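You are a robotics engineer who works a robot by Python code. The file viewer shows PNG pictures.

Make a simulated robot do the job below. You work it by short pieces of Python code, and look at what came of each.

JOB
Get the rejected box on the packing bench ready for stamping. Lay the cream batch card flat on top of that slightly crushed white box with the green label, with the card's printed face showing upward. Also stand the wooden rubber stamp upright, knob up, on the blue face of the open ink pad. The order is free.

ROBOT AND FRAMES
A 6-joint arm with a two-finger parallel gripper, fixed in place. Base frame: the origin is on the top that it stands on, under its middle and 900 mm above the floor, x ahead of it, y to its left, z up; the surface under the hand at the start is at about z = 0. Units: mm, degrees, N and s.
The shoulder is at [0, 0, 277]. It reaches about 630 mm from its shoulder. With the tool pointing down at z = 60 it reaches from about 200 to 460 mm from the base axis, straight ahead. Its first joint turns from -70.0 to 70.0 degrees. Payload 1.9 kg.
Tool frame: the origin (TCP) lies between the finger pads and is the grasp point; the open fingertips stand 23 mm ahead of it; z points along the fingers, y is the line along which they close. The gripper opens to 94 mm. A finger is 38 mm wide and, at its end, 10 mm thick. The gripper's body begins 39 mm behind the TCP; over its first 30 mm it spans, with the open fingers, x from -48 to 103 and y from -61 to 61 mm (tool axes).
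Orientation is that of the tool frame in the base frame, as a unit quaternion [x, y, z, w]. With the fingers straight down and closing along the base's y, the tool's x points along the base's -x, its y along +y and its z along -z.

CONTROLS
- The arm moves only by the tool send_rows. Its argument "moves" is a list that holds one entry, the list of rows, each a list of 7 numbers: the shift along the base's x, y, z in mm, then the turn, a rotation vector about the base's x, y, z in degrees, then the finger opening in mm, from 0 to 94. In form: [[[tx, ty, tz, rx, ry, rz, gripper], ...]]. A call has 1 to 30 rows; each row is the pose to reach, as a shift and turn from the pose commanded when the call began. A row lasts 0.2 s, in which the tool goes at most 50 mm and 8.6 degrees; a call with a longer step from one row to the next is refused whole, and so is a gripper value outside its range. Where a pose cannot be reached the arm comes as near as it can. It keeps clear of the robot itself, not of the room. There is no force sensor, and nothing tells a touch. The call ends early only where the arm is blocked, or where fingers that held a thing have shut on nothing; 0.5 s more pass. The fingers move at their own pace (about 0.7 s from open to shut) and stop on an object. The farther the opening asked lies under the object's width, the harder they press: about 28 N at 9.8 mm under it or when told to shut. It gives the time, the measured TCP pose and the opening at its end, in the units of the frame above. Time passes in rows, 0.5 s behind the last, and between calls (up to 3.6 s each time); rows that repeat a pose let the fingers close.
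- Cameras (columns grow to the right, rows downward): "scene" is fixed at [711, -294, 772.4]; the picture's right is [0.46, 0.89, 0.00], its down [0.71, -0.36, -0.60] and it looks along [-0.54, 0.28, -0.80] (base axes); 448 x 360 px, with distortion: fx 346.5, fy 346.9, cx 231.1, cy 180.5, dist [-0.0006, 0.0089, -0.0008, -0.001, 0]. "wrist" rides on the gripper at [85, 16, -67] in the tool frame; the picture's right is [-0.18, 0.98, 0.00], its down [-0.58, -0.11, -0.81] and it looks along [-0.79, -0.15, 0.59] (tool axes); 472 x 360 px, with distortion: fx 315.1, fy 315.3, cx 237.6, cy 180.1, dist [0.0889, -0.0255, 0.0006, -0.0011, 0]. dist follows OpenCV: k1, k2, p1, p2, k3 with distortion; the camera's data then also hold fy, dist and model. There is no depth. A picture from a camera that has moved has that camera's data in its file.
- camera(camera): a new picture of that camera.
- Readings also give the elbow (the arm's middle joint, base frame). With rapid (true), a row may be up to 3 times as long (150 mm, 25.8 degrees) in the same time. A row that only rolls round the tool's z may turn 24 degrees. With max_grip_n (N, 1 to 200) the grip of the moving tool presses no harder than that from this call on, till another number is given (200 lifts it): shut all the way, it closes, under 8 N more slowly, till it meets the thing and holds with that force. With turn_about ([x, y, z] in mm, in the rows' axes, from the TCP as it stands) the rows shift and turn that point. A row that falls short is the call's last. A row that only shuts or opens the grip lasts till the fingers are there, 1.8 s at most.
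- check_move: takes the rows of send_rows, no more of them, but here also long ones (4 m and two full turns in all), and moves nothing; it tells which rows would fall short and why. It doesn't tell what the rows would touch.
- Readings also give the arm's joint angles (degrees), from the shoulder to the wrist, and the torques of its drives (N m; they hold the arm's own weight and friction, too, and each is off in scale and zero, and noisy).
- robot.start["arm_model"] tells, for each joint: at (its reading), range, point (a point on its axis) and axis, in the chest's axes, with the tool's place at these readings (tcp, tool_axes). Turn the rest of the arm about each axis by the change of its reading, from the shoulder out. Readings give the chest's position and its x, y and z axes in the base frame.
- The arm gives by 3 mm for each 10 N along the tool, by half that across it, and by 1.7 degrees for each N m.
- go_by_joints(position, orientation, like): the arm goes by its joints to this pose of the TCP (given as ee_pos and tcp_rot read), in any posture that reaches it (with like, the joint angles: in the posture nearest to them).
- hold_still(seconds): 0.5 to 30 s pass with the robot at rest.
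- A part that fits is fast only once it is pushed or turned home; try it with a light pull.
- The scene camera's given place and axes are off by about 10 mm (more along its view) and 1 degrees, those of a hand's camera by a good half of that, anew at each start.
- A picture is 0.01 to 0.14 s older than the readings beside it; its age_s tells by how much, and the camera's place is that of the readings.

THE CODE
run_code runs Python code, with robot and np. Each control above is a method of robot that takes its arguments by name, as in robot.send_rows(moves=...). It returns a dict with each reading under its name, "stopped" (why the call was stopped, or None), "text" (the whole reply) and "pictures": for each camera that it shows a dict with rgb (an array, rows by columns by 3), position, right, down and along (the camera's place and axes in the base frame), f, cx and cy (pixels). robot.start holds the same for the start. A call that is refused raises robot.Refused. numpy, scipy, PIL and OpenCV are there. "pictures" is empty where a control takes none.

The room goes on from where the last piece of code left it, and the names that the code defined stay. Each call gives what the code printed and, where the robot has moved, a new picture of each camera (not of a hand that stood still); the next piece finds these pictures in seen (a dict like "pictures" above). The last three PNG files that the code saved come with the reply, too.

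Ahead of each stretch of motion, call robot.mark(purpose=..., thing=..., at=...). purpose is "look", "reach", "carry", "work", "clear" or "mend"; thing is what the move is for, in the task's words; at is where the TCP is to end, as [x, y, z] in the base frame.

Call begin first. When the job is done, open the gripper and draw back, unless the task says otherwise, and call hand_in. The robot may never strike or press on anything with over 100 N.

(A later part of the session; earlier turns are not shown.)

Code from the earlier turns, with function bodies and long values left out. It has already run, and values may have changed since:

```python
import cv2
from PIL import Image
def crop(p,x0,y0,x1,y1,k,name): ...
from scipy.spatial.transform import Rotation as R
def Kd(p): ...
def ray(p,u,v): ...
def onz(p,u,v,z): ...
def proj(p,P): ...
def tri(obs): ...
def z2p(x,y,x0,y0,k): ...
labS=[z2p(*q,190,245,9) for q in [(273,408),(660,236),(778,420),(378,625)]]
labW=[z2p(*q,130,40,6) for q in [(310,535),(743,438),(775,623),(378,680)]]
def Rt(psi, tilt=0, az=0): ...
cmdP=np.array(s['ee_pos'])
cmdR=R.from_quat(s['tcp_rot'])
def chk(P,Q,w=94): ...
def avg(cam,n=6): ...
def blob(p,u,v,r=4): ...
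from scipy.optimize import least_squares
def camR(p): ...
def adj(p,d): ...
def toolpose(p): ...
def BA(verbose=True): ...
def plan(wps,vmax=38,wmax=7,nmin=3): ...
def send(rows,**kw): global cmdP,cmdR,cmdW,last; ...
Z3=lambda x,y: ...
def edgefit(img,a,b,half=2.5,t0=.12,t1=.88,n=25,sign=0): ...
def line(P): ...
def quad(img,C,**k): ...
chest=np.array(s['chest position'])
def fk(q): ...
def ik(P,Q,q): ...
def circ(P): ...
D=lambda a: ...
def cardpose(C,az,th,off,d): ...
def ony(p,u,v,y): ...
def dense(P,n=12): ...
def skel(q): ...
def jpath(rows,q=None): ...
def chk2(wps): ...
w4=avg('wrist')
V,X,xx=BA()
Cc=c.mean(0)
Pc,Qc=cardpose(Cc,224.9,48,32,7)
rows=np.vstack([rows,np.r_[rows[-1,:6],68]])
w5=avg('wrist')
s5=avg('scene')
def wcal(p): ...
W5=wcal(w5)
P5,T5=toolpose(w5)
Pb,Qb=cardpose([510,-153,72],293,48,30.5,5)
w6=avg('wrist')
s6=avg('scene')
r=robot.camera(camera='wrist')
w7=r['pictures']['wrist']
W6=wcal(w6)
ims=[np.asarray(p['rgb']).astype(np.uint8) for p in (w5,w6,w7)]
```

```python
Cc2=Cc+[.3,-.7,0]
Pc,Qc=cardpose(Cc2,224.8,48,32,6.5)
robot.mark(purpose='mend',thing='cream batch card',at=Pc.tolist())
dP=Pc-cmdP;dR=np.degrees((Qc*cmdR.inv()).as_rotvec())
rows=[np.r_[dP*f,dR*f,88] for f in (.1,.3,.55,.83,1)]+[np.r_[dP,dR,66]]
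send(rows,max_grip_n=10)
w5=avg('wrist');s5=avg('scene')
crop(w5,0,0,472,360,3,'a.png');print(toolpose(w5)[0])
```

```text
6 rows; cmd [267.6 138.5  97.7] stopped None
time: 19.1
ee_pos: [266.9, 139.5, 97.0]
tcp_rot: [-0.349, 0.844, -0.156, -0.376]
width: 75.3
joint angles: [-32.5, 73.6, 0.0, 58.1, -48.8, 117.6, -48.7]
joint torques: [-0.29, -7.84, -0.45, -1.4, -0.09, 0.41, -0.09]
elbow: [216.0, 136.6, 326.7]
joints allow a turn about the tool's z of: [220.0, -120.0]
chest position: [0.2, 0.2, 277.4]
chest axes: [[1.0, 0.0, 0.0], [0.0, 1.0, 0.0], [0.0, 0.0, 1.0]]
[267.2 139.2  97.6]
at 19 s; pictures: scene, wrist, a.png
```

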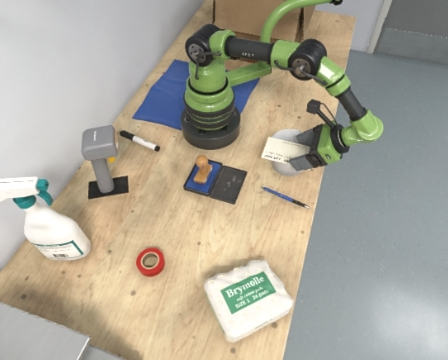

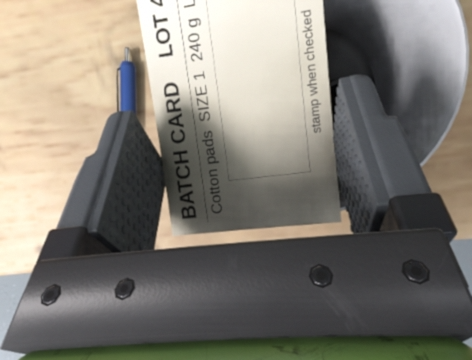

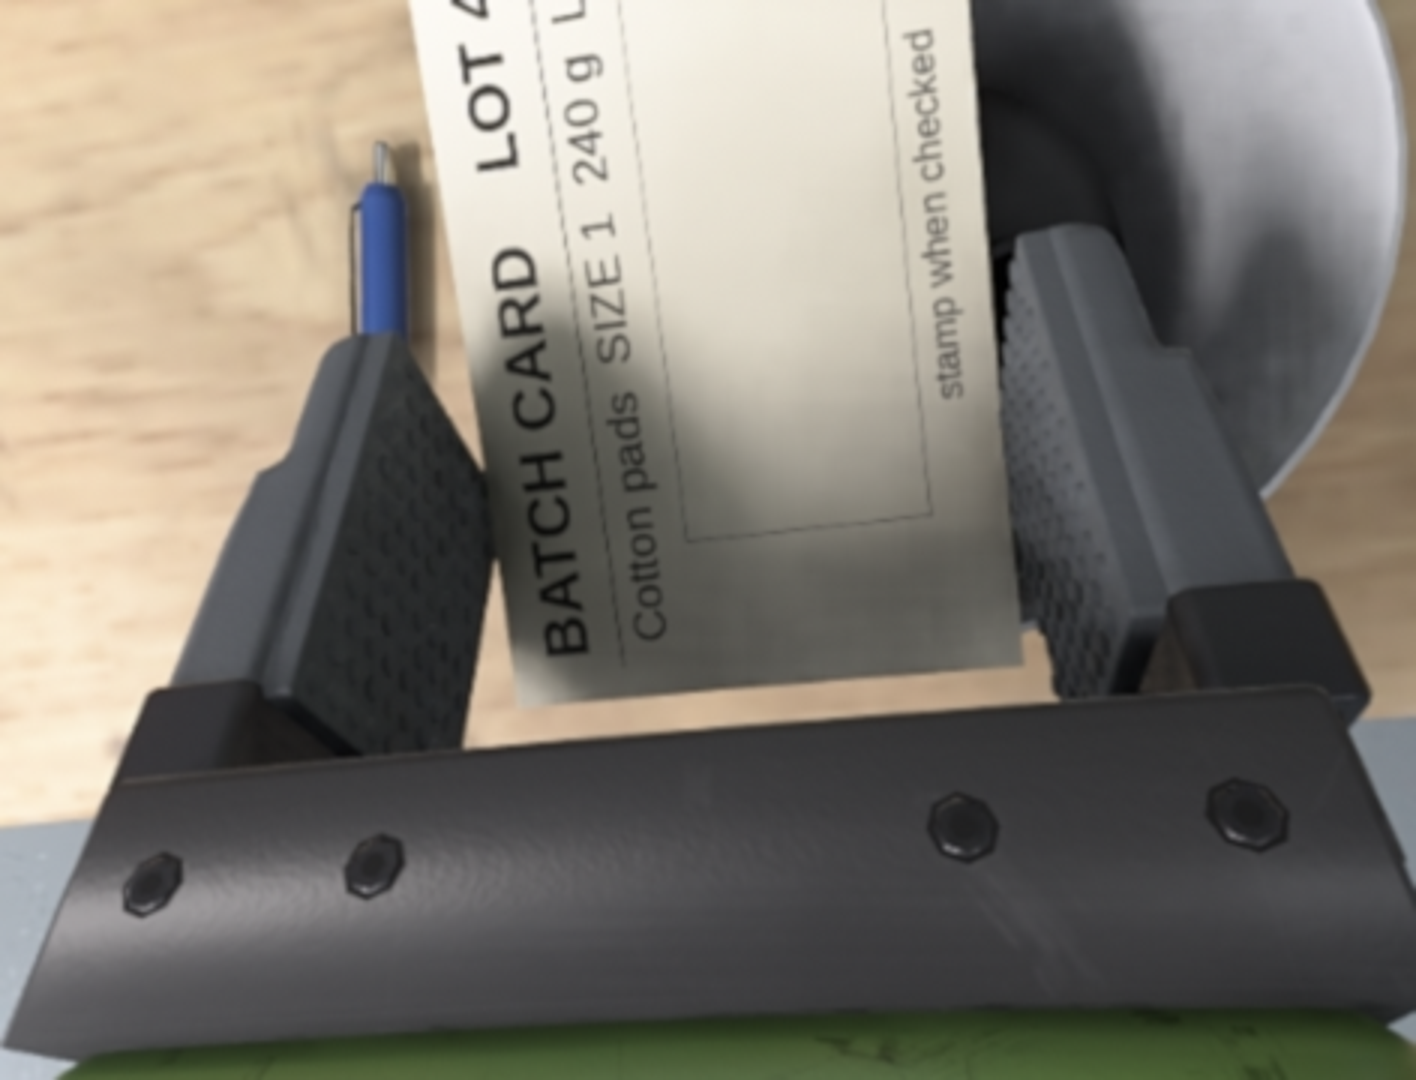

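```python
robot.mark(purpose='carry',thing='cream batch card',at=Pb.tolist())
send([[0,0,4,0,0,0,66],[0,0,13,0,0,0,66],[1,-1,22,0,0,0,66]])
w6=avg('wrist');s6=avg('scene')
crop(w6,0,0,472,360,3,'a.png');crop(s6,240,90,360,200,9,'b.png')
```

```text
3 rows; cmd [268.6 137.5 119.7] stopped None
time: 20.2
ee_pos: [268.5, 138.7, 120.6]
tcp_rot: [-0.349, 0.844, -0.156, -0.376]
width: 75.2
joint angles: [-32.3, 70.0, 0.0, 59.5, -50.7, 120.7, -51.0]
joint torques: [-0.25, -8.3, -0.49, -1.53, -0.17, 0.44, -0.12]
elbow: [211.0, 132.7, 341.9]
joints allow a turn about the tool's z of: [220.0, -120.0]
chest position: [0.2, 0.2, 277.4]
chest axes: [[1.0, 0.0, 0.0], [0.0, 1.0, 0.0], [0.0, 0.0, 1.0]]
at 20 s; pictures: scene, wrist, a.png, b.png
```

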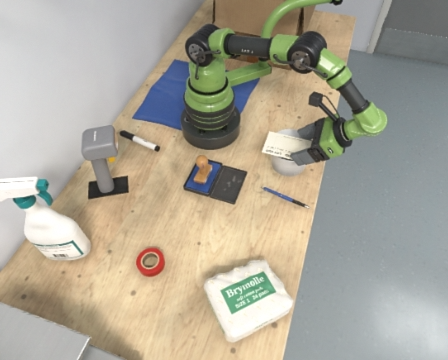

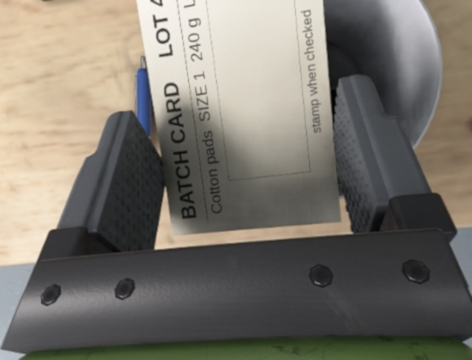

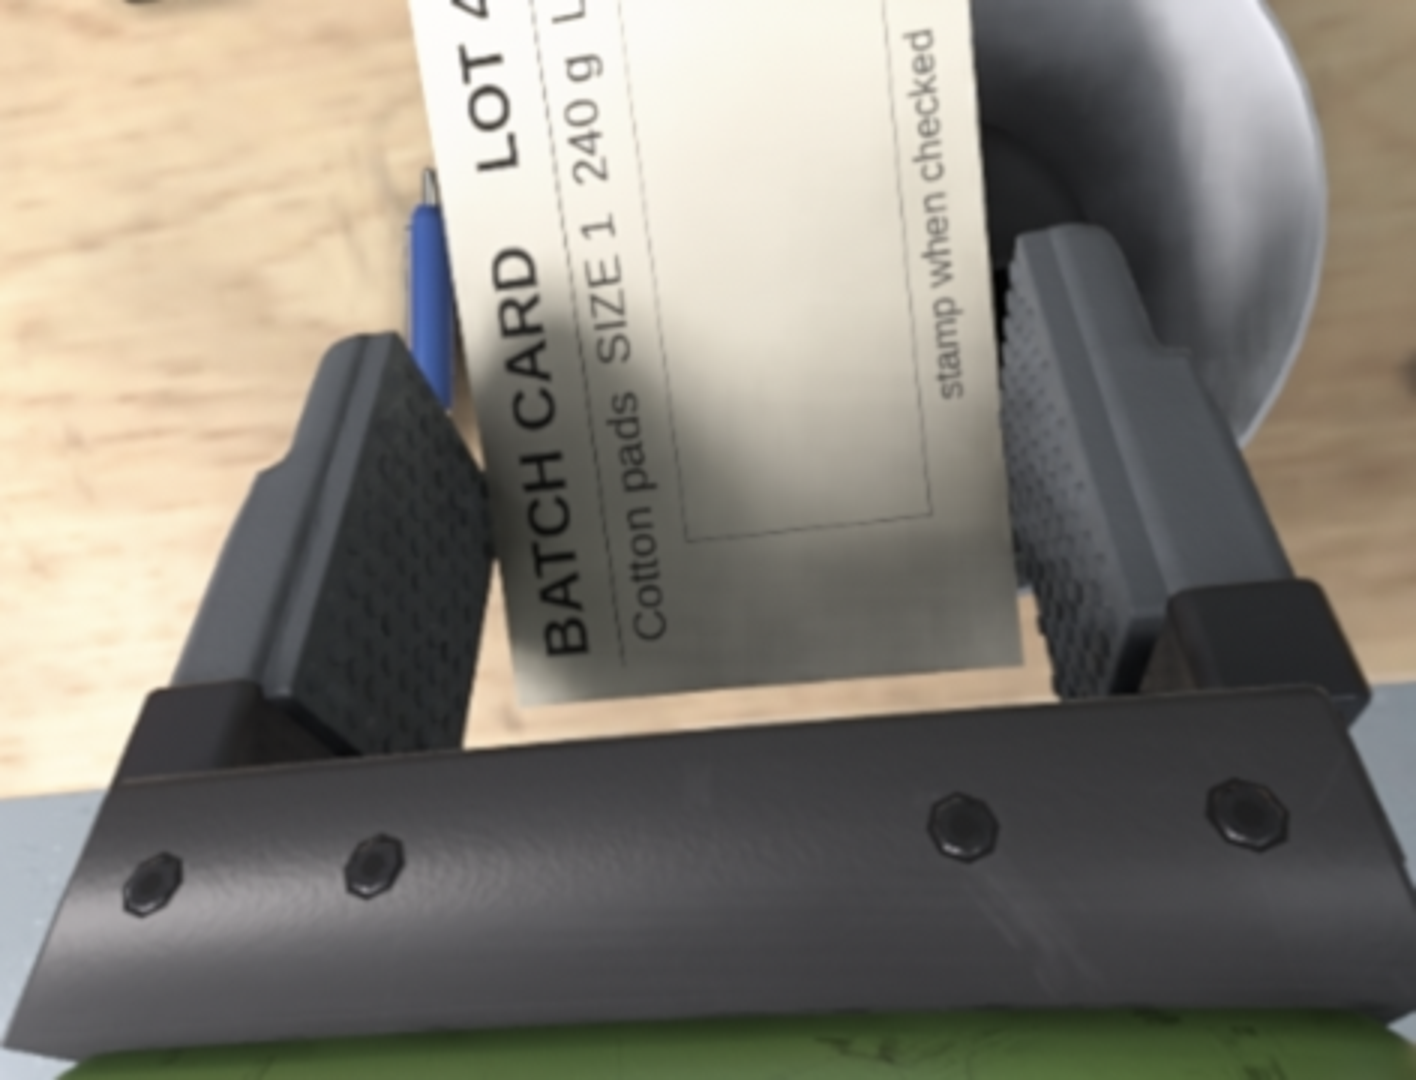

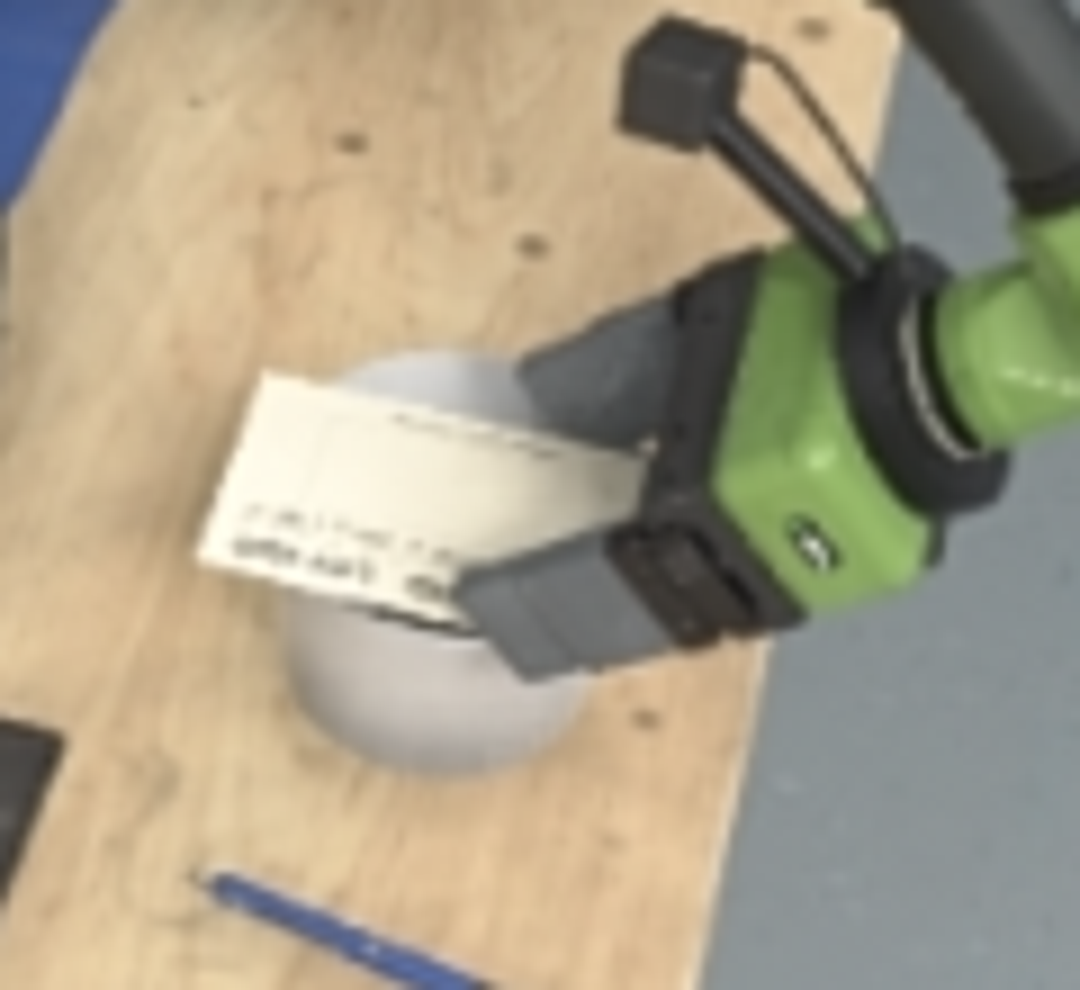

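```python
S=V['S']
print('box top',[onz(S,*z2p(*q,190,245,9),z) for q,z in [((130,350),63),((680,135),48),((925,510),63),((370,845),63)]])
print('near bottom',[onz(V['W0'],*z2p(*q,130,40,6),0) for q in [(215,243),(780,152)]])
azb=294;Cb=np.array([512,-154,65.])
corn=lambda C,az:np.array([C+a*63.5*D(az)+b*38*D(az+90) for a,b in[(1,1),(1,-1),(-1,-1),(-1,1)]])
a=np.array(Image.fromarray(s6['rgb'].astype(np.uint8)).crop((190,245,310,355)).resize((1080,990),Image.BICUBIC))
cv2.polylines(a,[np.int32((proj(S,corn(Cb,azb))-[190,245]+.5)*9)],True,(255,0,0),2);Image.fromarray(a).save('a.png')
Pb,Qb=cardpose(Cb+[0,0,8],azb,48,32,7);print(Pb,np.linalg.norm(Pb-Qb.apply([0,0,167])-chest),chk(Pb,Qb,66))
rows=plan([([315,85,138],Rt(240,48,240),66),([440,-60,138],Rt(280,48,280),66),(Pb+[0,0,14],Qb,66)],vmax=34,wmax=6.5)
jpath(rows)
```

```text
box top [array([ 455.1, -223.7,   63. ]), array([461.8, -82.2,  48. ]), array([567.2, -82.8,  63. ]), array([ 572.7, -222.5,   63. ])]
near bottom [array([ 449.7, -219.4,    0. ]), array([450.1, -86. ,   0. ])]
[ 497.2 -120.7   94.9] 452.10766945683594 every row is in reach
[274.3 131.1 122.7] [-31.6  69.7  59.7 -52.4 120.5 -52.8] 0.0 66 mast [94, 89, 125] tipz 93
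[288.2 115.5 130.1] [-30.1  68.7  59.6 -56.8 120.3 -57.6] 0.0 66 mast [94, 87, 129] tipz 101
[308.6  92.3 137.4] [-27.8  67.7  59.7 -61.9 118.2 -63.5] 0.0 66 mast [98, 87, 137] tipz 108
[329.2  68.6 138. ] [-25.3  67.5  60.1 -65.5 113.4 -67.6] 0.0 66 mast [105, 92, 147] tipz 108
[349.8  44.5 138. ] [-22.6  67.1  60.9 -68.3 107.3 -70.7] 0.0 66 mast [113, 97, 157] tipz 108
[370.4  20.1 138. ] [-19.7  66.7  61.9 -70.7 100.3 -73.2] 0.0 66 mast [121, 102, 168] tipz 108
[391.3  -4.4 138. ] [-16.5  66.4  62.6 -72.9  92.9 -75.6] 0.0 66 mast [132, 110, 175] tipz 108
[412.4 -28.8 138. ] [-13.1  66.5  62.4 -74.9  85.6 -78.3] 0.0 66 mast [145, 121, 175] tipz 108
[433.9 -53.2 138. ] [ -9.5  67.2  60.7 -76.4  78.5 -81.6] 0.0 66 mast [160, 134, 175] tipz 108
[456.  -77.4 134.4] [ -5.7  69.3  56.8 -77.   71.9 -85.8] 0.0 66 mast [173, 153, 175] tipz 105
[ 478.7 -101.4  121.4] [ -2.   74.1  49.3 -76.4  65.8 -91.2] 0.0 66 mast [175, 164, 175] tipz 92
[ 492.5 -115.9  112. ] [  0.2  78.4  42.2 -75.   62.9 -96.2] 0.0 66 mast [175, 166, 175] tipz 82
[ 497.2 -120.7  108.9] [  1.   80.   39.1 -74.2  62.2 -98.5] 0.0 66 mast [175, 166, 175] tipz 79
at 20 s; pictures: scene, wrist, a.png
```

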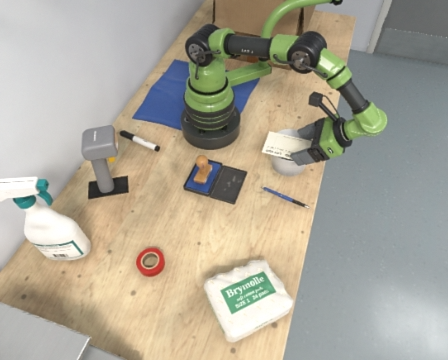

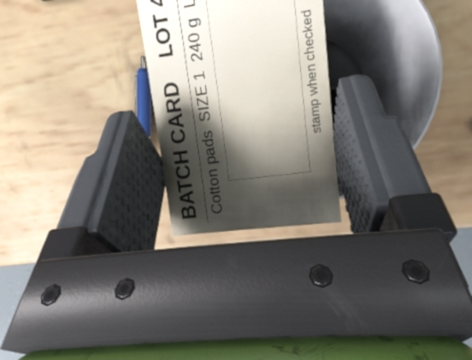

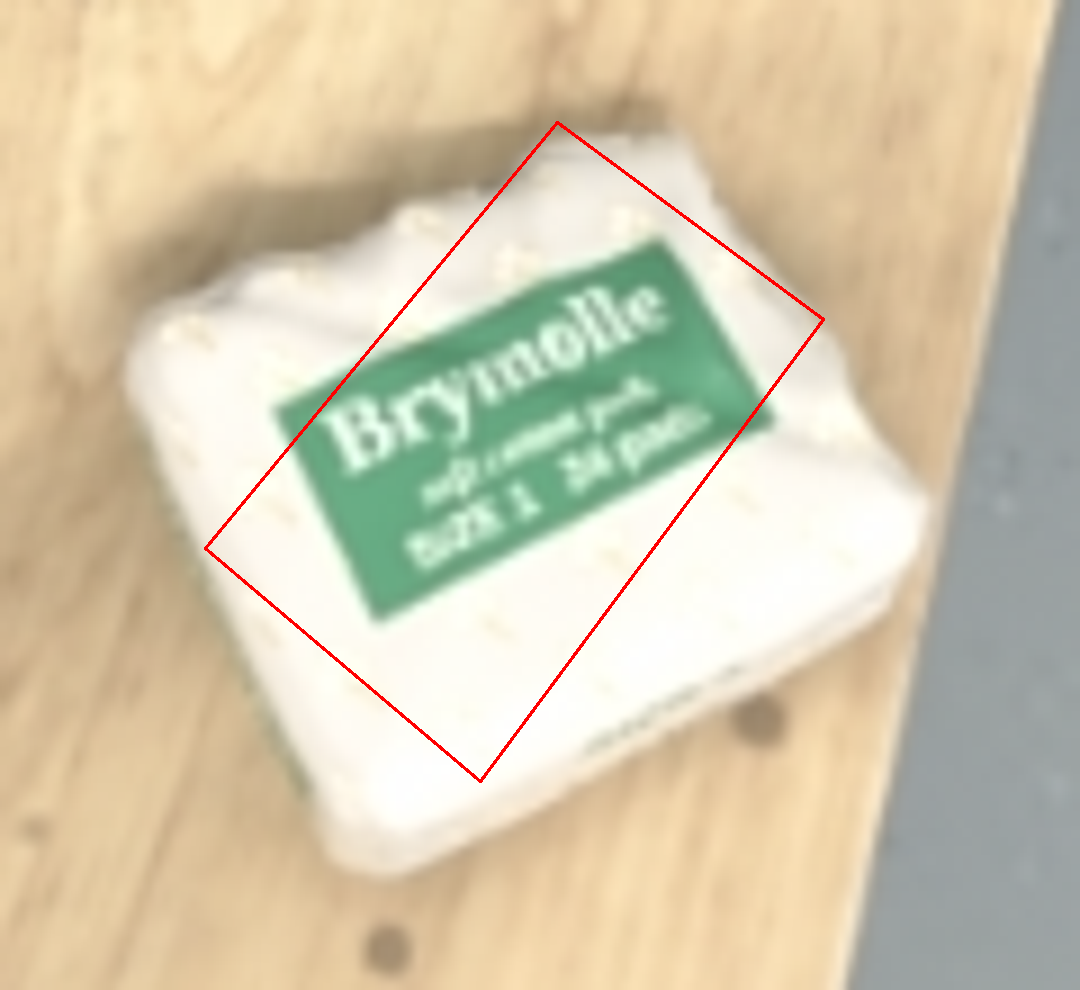

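```python
azb=294.5;Cb=np.array([515.5,-155,65.])
Pb,Qb=cardpose(Cb+[0,0,8],azb,48,32,7);print(Pb,np.linalg.norm(Pb-Qb.apply([0,0,167])-chest),chk(Pb,Qb,66))
robot.mark(purpose='carry',thing='cream batch card',at=Pb.tolist())
send(plan([([315,85,138],Rt(240,48,240),66),([440,-60,138],Rt(280,48,280),66),(Pb+[0,0,14],Qb,66)],vmax=34,wmax=6.5))
w8=avg('wrist');s8=avg('scene');w8=avg('wrist')
crop(w8,0,0,472,360,3,'a.png');crop(s8,180,205,330,355,7,'b.png');print(toolpose(w8)[0])
```

```text
[ 500.4 -121.8   94.9] 454.3310497963906 every row is in reach
13 rows; cmd [ 500.4 -121.8  108.9] stopped None
time: 23.4
ee_pos: [501.9, -121.7, 110.1]
tcp_rot: [0.769, -0.494, 0.343, 0.219]
width: 75.2
joint angles: [1.0, 80.6, 0.0, 37.2, -73.6, 62.5, -100.3]
joint torques: [0.08, -9.0, -0.48, -3.11, -0.51, -0.25, -0.12]
elbow: [258.2, -5.7, 295.5]
joints allow a turn about the tool's z of: [270.0, -70.0]
chest position: [0.2, 0.2, 277.4]
chest axes: [[1.0, 0.0, 0.0], [0.0, 1.0, 0.0], [0.0, 0.0, 1.0]]
[ 500.8 -121.2  109. ]
at 23 s; pictures: scene, wrist, a.png, b.png
```

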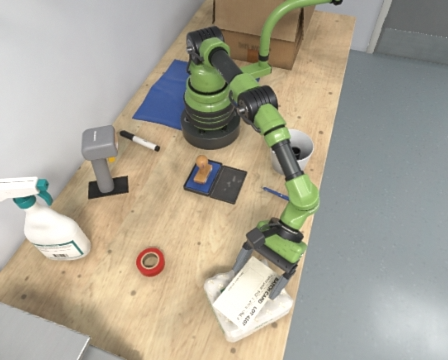

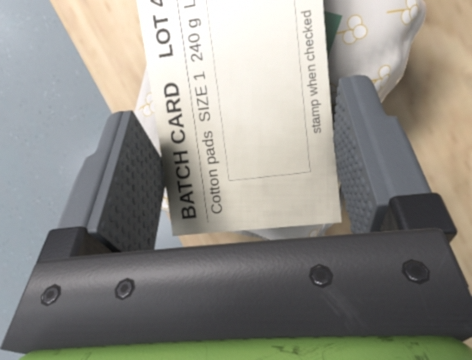

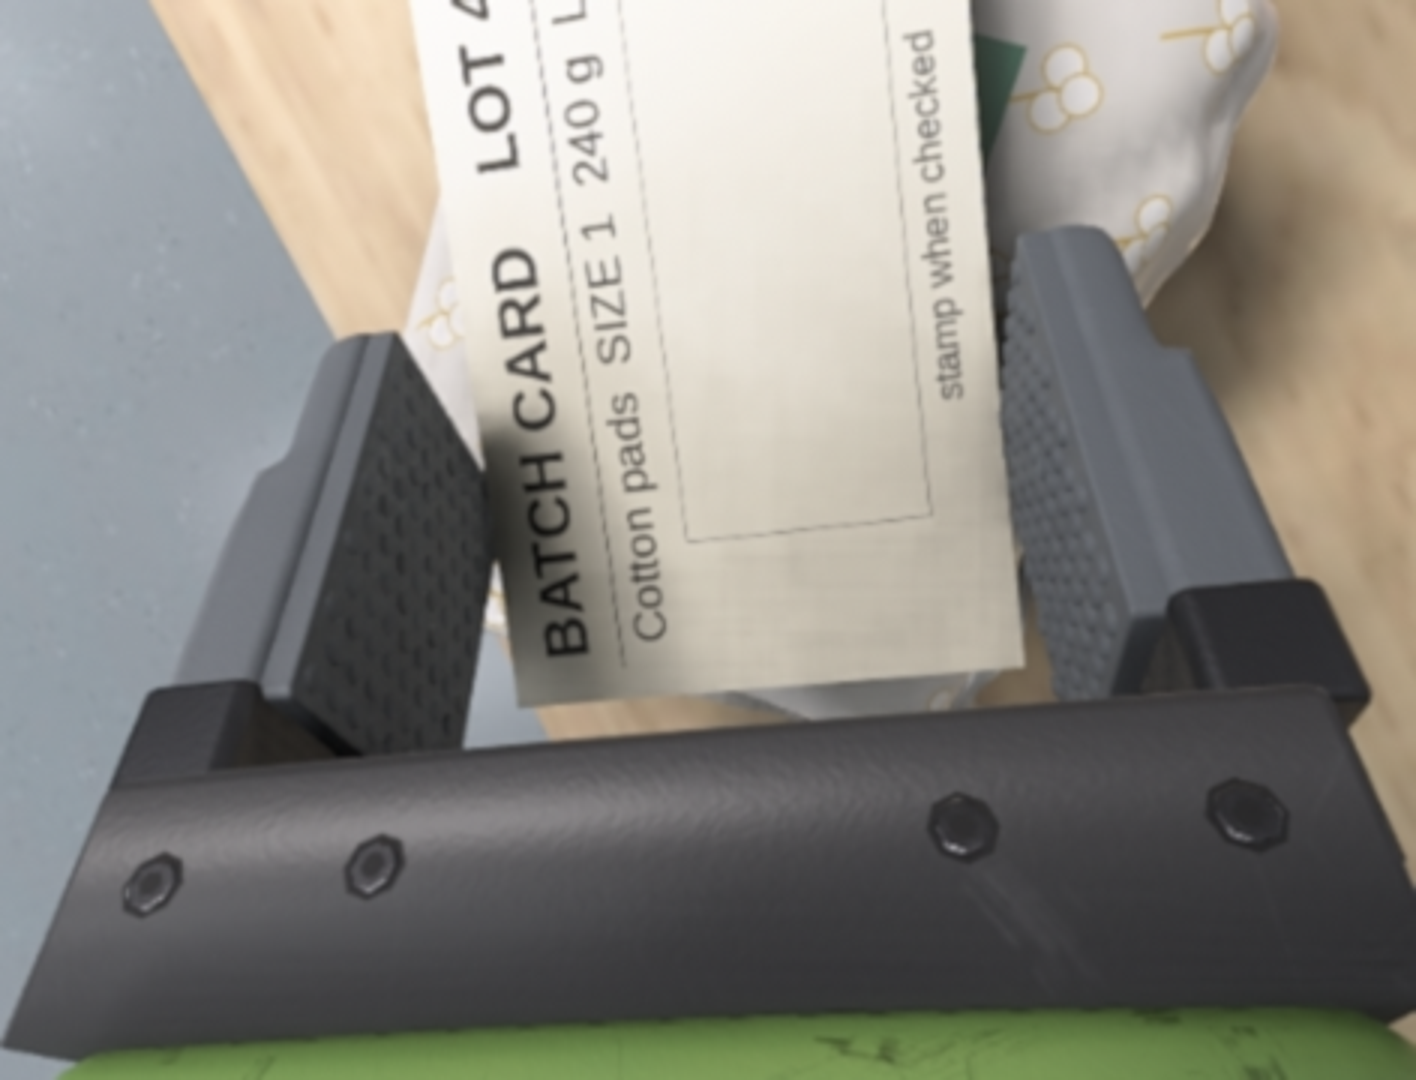

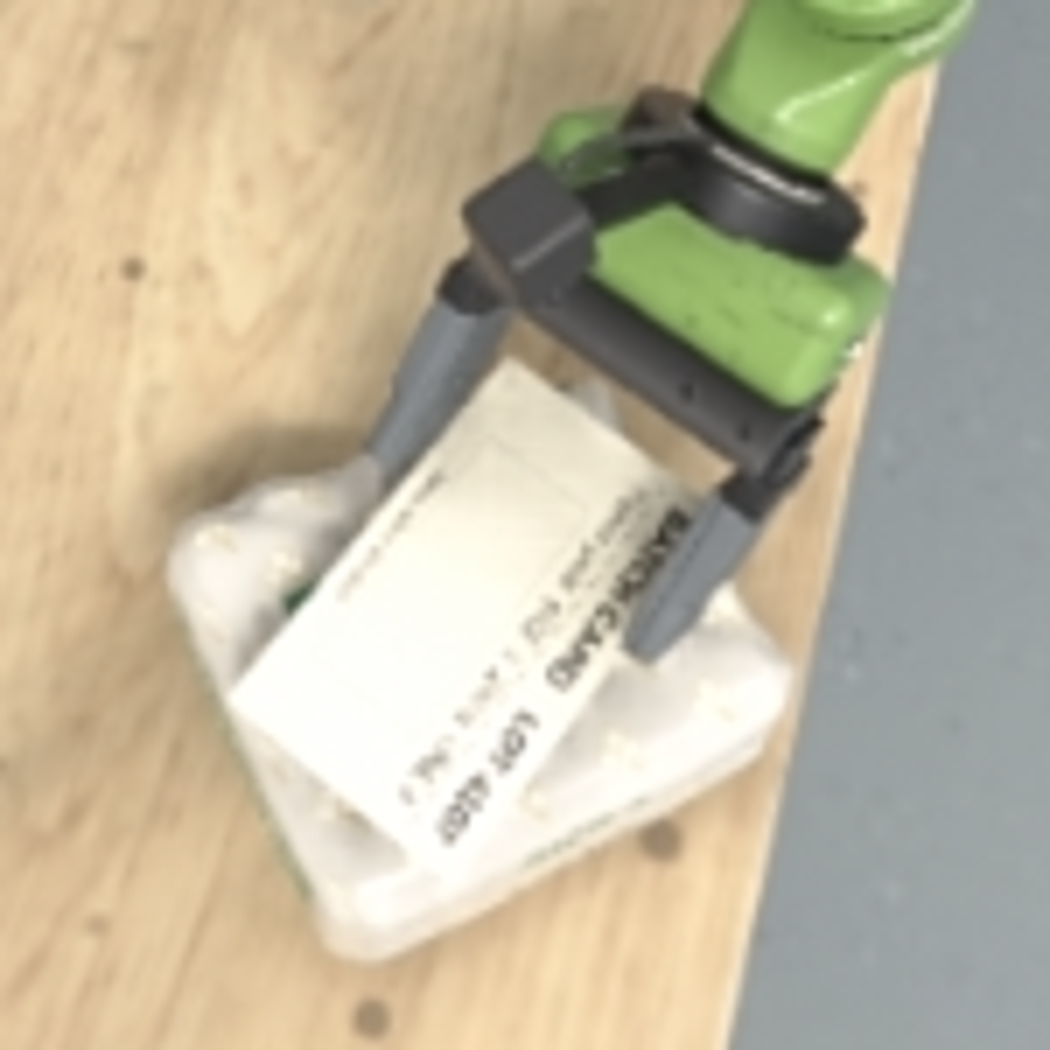

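```python
W8=wcal(w8)
print(tri([(S,*labS[0]),(V['W0'],*labW[0]),(W8,*Z3(1027,46))]))
print(tri([(S,*labS[0]),(W8,*Z3(1027,46))]))
P8,T8=toolpose(w8);print('low corners',P8+T8.apply([[-18.5,-38,22.7],[-18.5,-53,22.7],[-18.5,38,22.7]]),'body',P8+T8.apply([[-48,-20,-39],[-48,20,-39]]))
P5,T5=toolpose(w5);ct=T5.inv().apply(corn(Cc2,224.8)-P5);print(P8+T8.apply(ct))
print(proj(S,P8+T8.apply(ct)),[z2p(*q,180,205,7) for q in[(228,698),(510,356)]])
# label letters for the middle of the top
for a,b in [((652,305),(700,510)),((565,345),(598,535)),((355,432),(392,565))]:
    print(tri([(S,*z2p(*a,190,245,9)),(V['W0'],*z2p(*b,130,40,6))]))
```

```text
(array([ 482.4, -200.5,   65.4]), [array([ 0.2, -0.1]), array([ 0.2, -0.3]), array([ 0.2, -2.3])])
(array([ 481.9, -200.6,   63.1]), [array([0.1, 0.1]), array([ 0.4, -0.1])])
low corners [[ 537.3 -109.6   80.2]
 [ 551.  -103.3   80.2]
 [ 468.2 -141.1   80. ]] body [[493.6 -57.3  99.4]
 [457.3 -73.9  99.3]]
[[ 577.6 -196.4   87.1]
 [ 508.5 -227.9   87. ]
 [ 455.8 -112.3   86.5]
 [ 525.   -80.8   86.7]]
[[244.7 331. ]
 [212.8 304.6]
 [252.6 255.7]
 [283.3 277.9]] [(212.14285714285714, 304.2857142857143), (252.42857142857144, 255.42857142857144)]
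(array([ 498.3, -112.6,   58.7]), [array([-0.3,  0.1]), array([0.4, 0.1])])
(array([ 498.4, -136.1,   62.4]), [array([-0.5,  0.1]), array([0.7, 0.1])])
(array([ 495.7, -186.3,   65. ]), [array([ 0.4, -0. ]), array([-0.5, -0.1])])
at 23 s; pictures: none, as the robot has not moved
```

```python
robot.mark(purpose='carry',thing='cream batch card',at=(cmdP+[-.5,0,-14.3]).tolist())
send([[-.2,0,-6,0,0,0,66],[-.4,0,-11.5,0,0,0,66],[-.5,0,-14.3,0,0,0,66]])
Pend=cmdP+[-60,85,95]
robot.mark(purpose='clear',thing='cream batch card',at=Pend.tolist())
cmdW=90
rows=np.vstack([[0,0,0,0,0,0,90],plan([(cmdP+[-4,8,25],Qb,94),(Pend,Rt(azb-4,48,azb-4),94)],vmax=32)])
send(rows)
w9=avg('wrist');s9=avg('scene');w9=avg('wrist')
crop(w9,0,0,472,360,3,'a.png');crop(s9,190,245,310,355,9,'b.png');crop(s9,0,0,448,360,3,'c.png')
```

```text
3 rows; cmd [ 499.9 -121.8   94.6] stopped None
time: 24.4
ee_pos: [499.2, -121.1, 96.4]
tcp_rot: [0.768, -0.494, 0.344, 0.219]
width: 75.2
joint angles: [1.2, 83.2, 0.0, 35.4, -73.9, 61.8, -99.1]
joint torques: [-0.77, -8.29, -0.5, -2.85, -0.4, -0.22, -0.15]
elbow: [256.8, -8.3, 280.9]
joints allow a turn about the tool's z of: [270.0, -70.0]
chest position: [0.2, 0.2, 277.4]
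chest axes: [[1.0, 0.0, 0.0], [0.0, 1.0, 0.0], [0.0, 0.0, 1.0]]
8 rows; cmd [439.9 -36.8 189.6] stopped None
time: 26.8
ee_pos: [439.1, -37.3, 188.8]
tcp_rot: [0.75, -0.519, 0.337, 0.232]
width: 93.9
joint angles: [-11.4, 55.6, 0.0, 71.4, -77.7, 70.7, -84.7]
joint torques: [-0.6, -8.41, -0.47, -2.46, -0.48, 0.1, -0.12]
elbow: [220.7, 46.3, 400.9]
joints allow a turn about the tool's z of: [250.0, -80.0]
chest position: [0.2, 0.2, 277.4]
chest axes: [[1.0, 0.0, 0.0], [0.0, 1.0, 0.0], [0.0, 0.0, 1.0]]
at 27 s; pictures: scene, wrist, a.png, b.png, c.png
```

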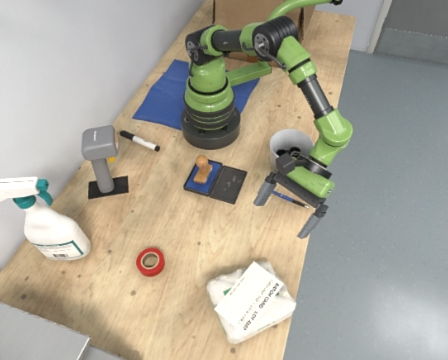

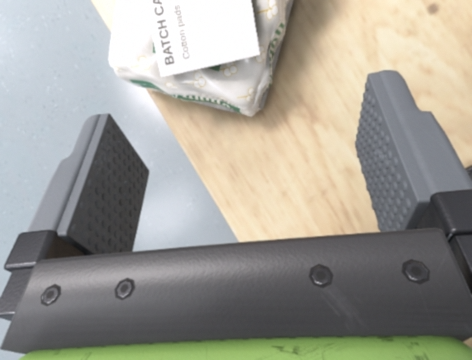

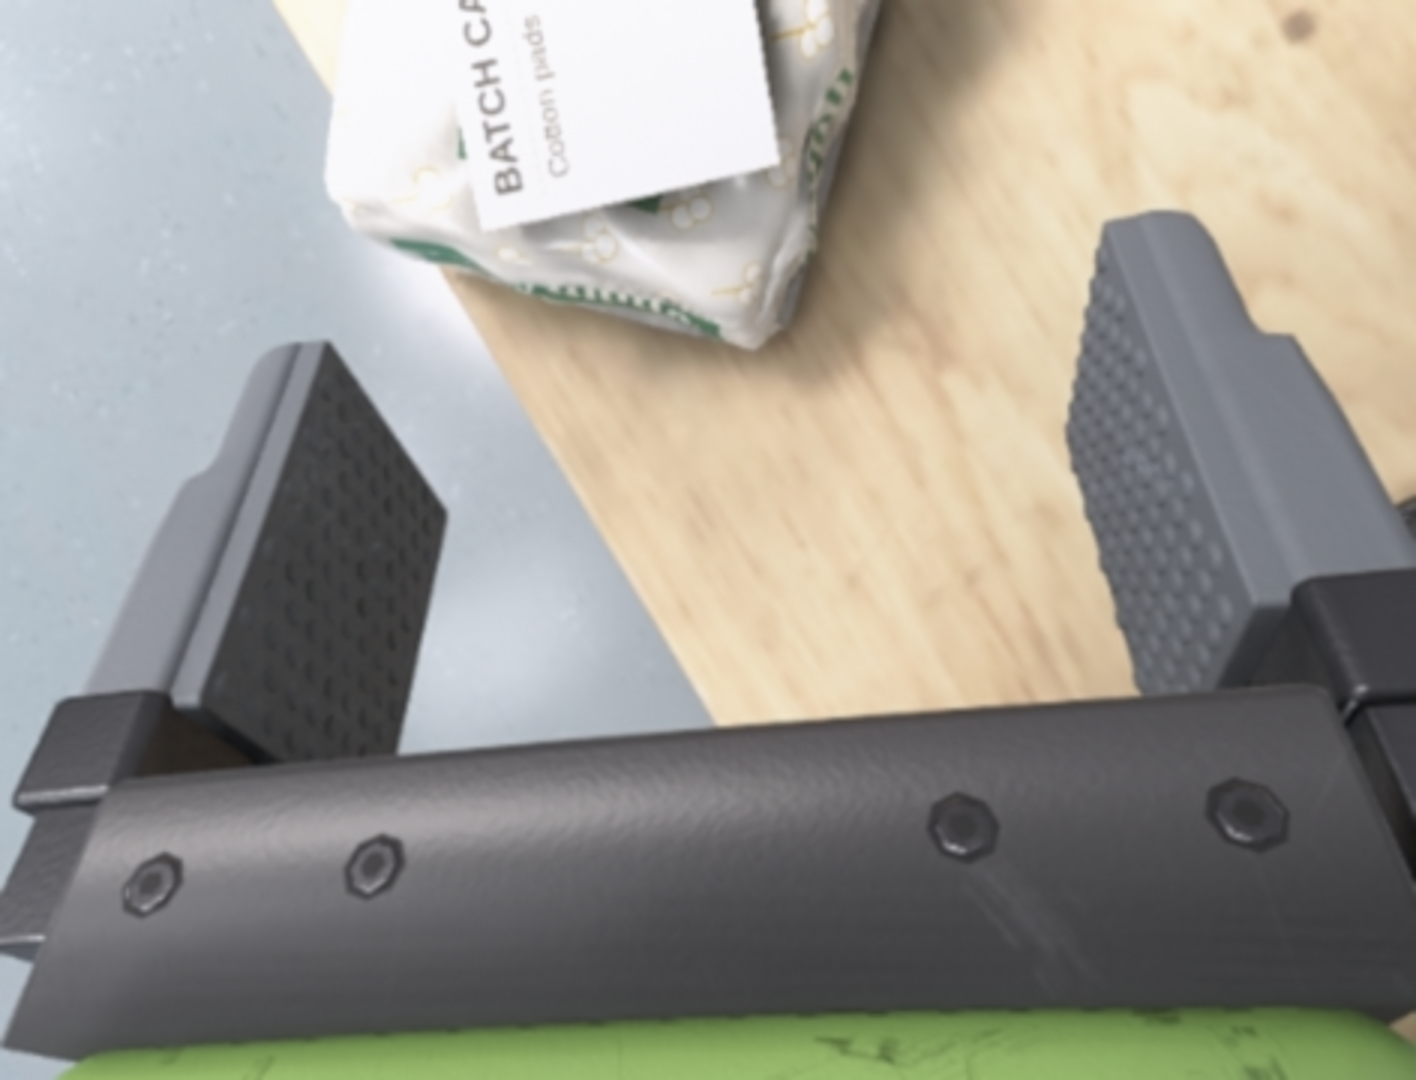

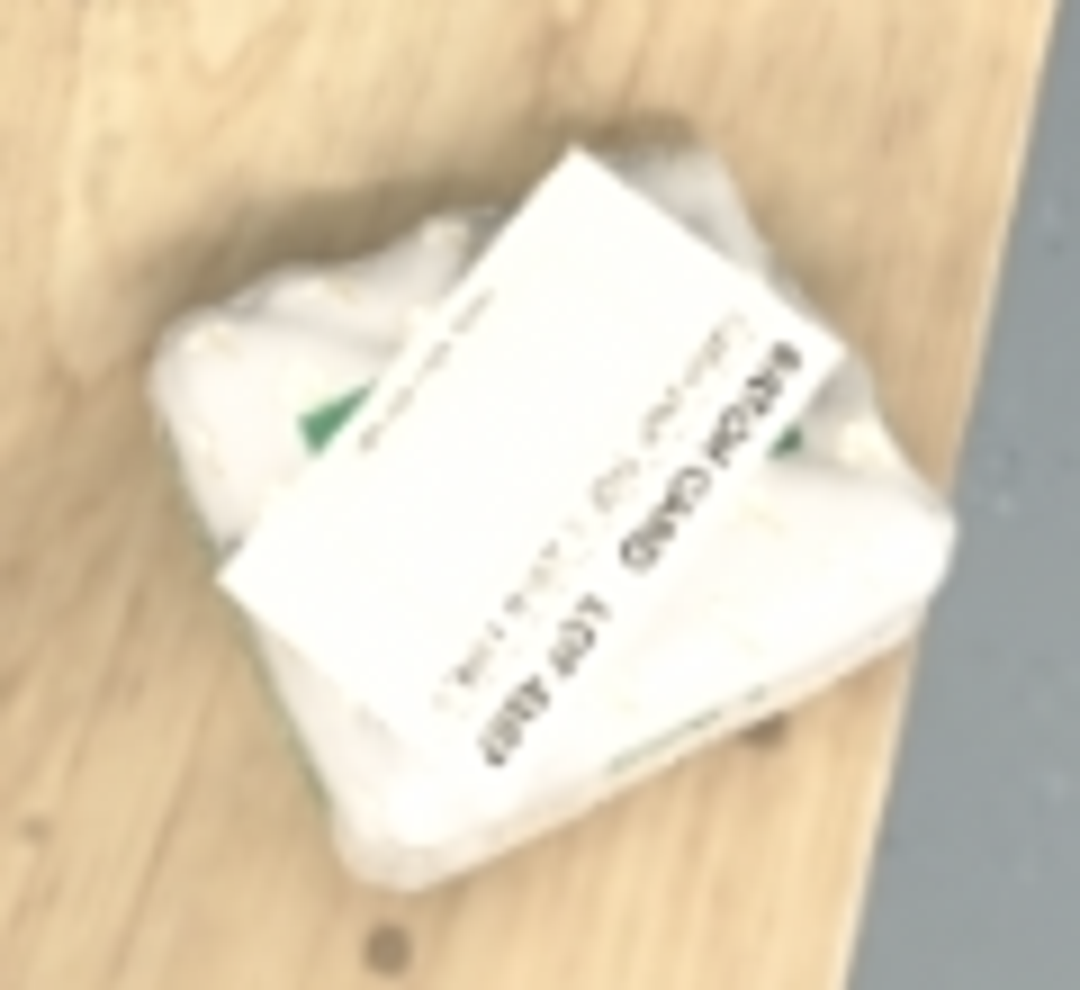

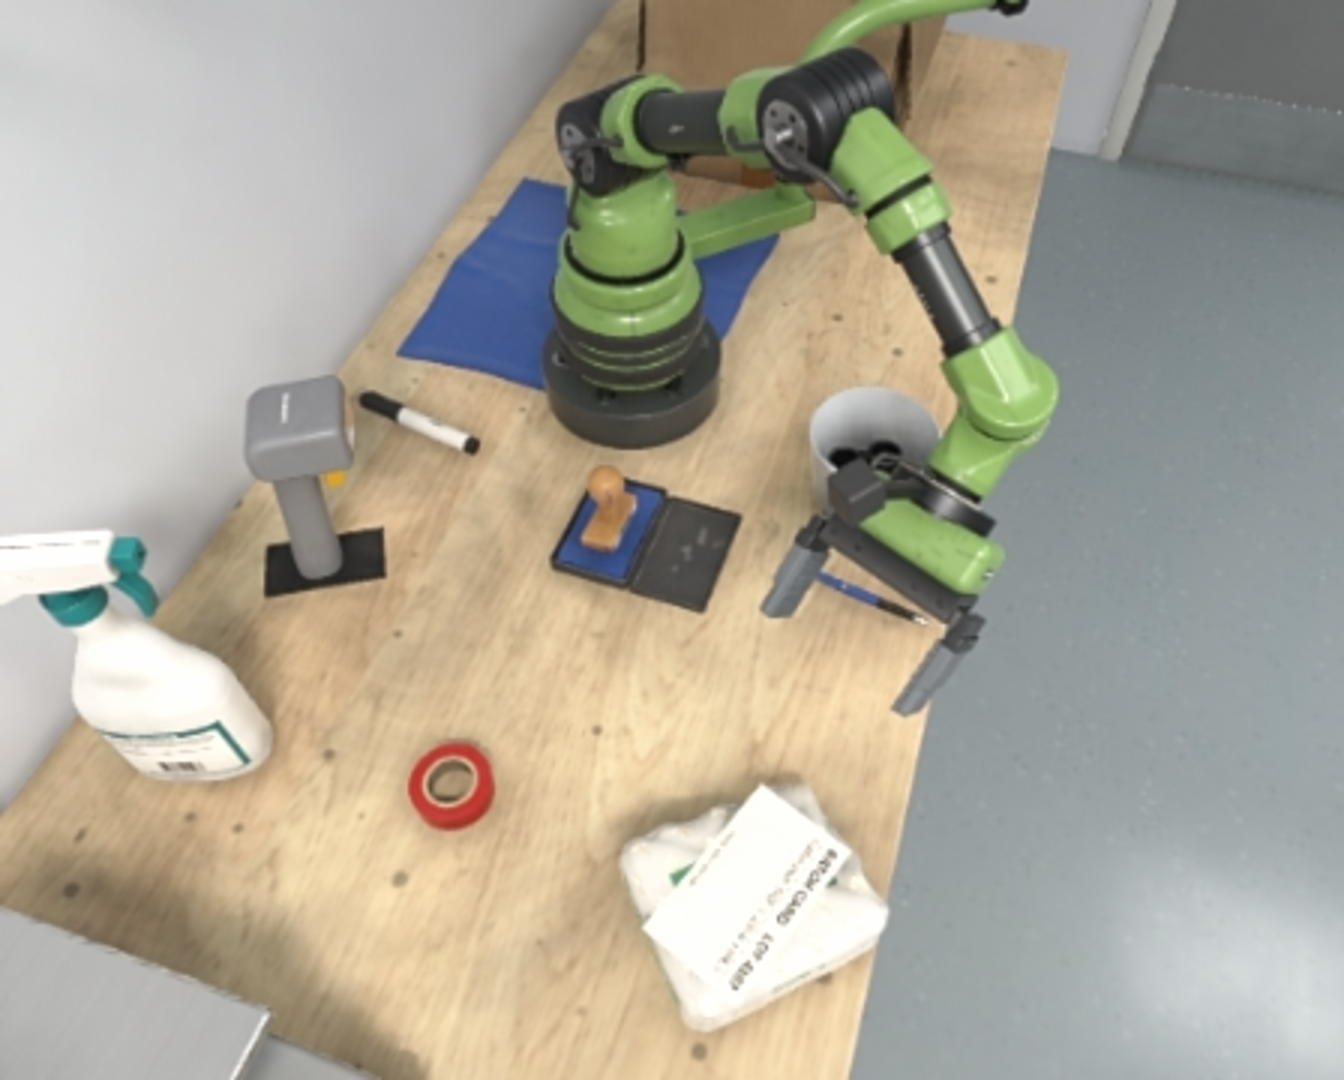

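```python
W9=wcal(w9);Z9=lambda x,y:z2p(x,y,190,245,9)
print(tri([(S,*Z9(575,143)),(W9,*Z3(779,162))]),tri([(S,*Z9(846,346)),(W9,*Z3(484,232))]))
loc=np.array([[a*63.5,b*38,0] for a,b in[(1,1),(1,-1),(-1,-1),(-1,1)]])
def f(x):
    C=x[:3]+R.from_euler('xyz',x[3:],degrees=True).apply(loc)
    return np.r_[(proj(S,C[1:])-[Z9(215,578),Z9(575,143),Z9(846,346)]).ravel(),(proj(W9,C[2:])-[Z3(779,162),Z3(484,232)]).ravel()]
o=least_squares(f,[515,-155,66,0,0,294]);print(o.x,o.fun)
print('box shift',onz(S,*Z9(295,419),65.4)-onz(S,*labS[0],65.4),onz(S,*Z9(805,443),62.3)-onz(S,*labS[2],62.3))
s10=avg('scene');print('change',np.abs(cv2.GaussianBlur(s10['rgb']-s9['rgb'],(5,5),1)).max())
crop(s10,170,140,260,215,10,'a.png')
```

```text
(array([ 459. , -110.2,   66.5]), [array([0.2, 0.1]), array([ 0.5, -0.4])]) (array([528.9, -79.2,  65.7]), [array([0.2, 0. ]), array([ 0.4, -0.4])])
[ 519.5 -152.7   64.7   -0.8    1.5  293.7] [ 1.1 -0.2  0.5  0.   0.1 -0.   0.   0.   0.4 -0.6]
box shift [4.4 3.3 0. ] [7.1 2.7 0. ]
change 0.928850498739374
at 27 s; pictures: a.png
```

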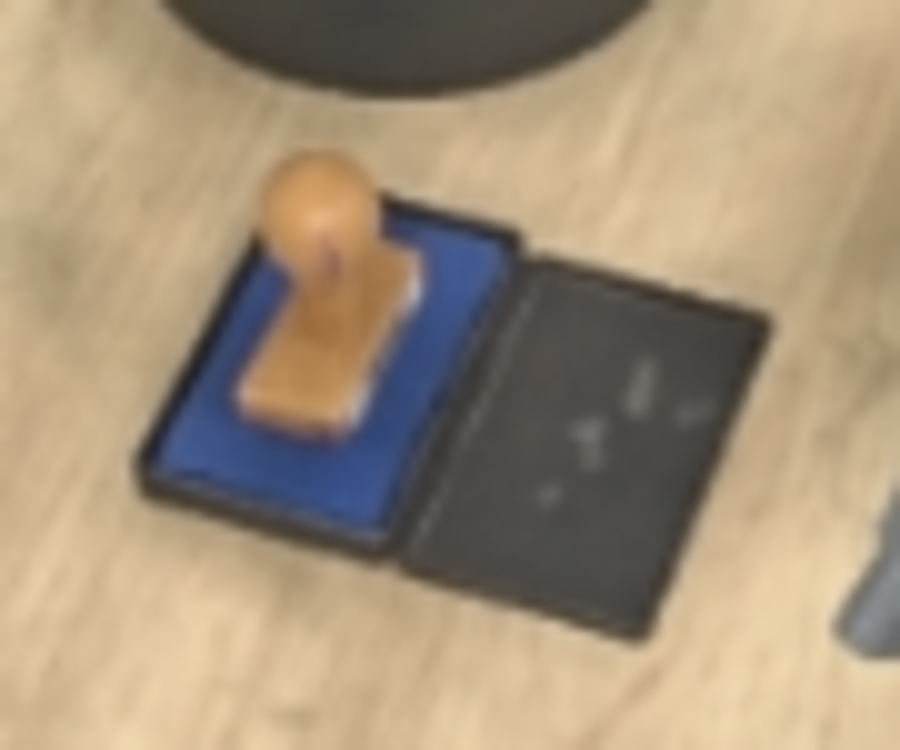

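Request:
hand_in()

```text
Handed in.
```

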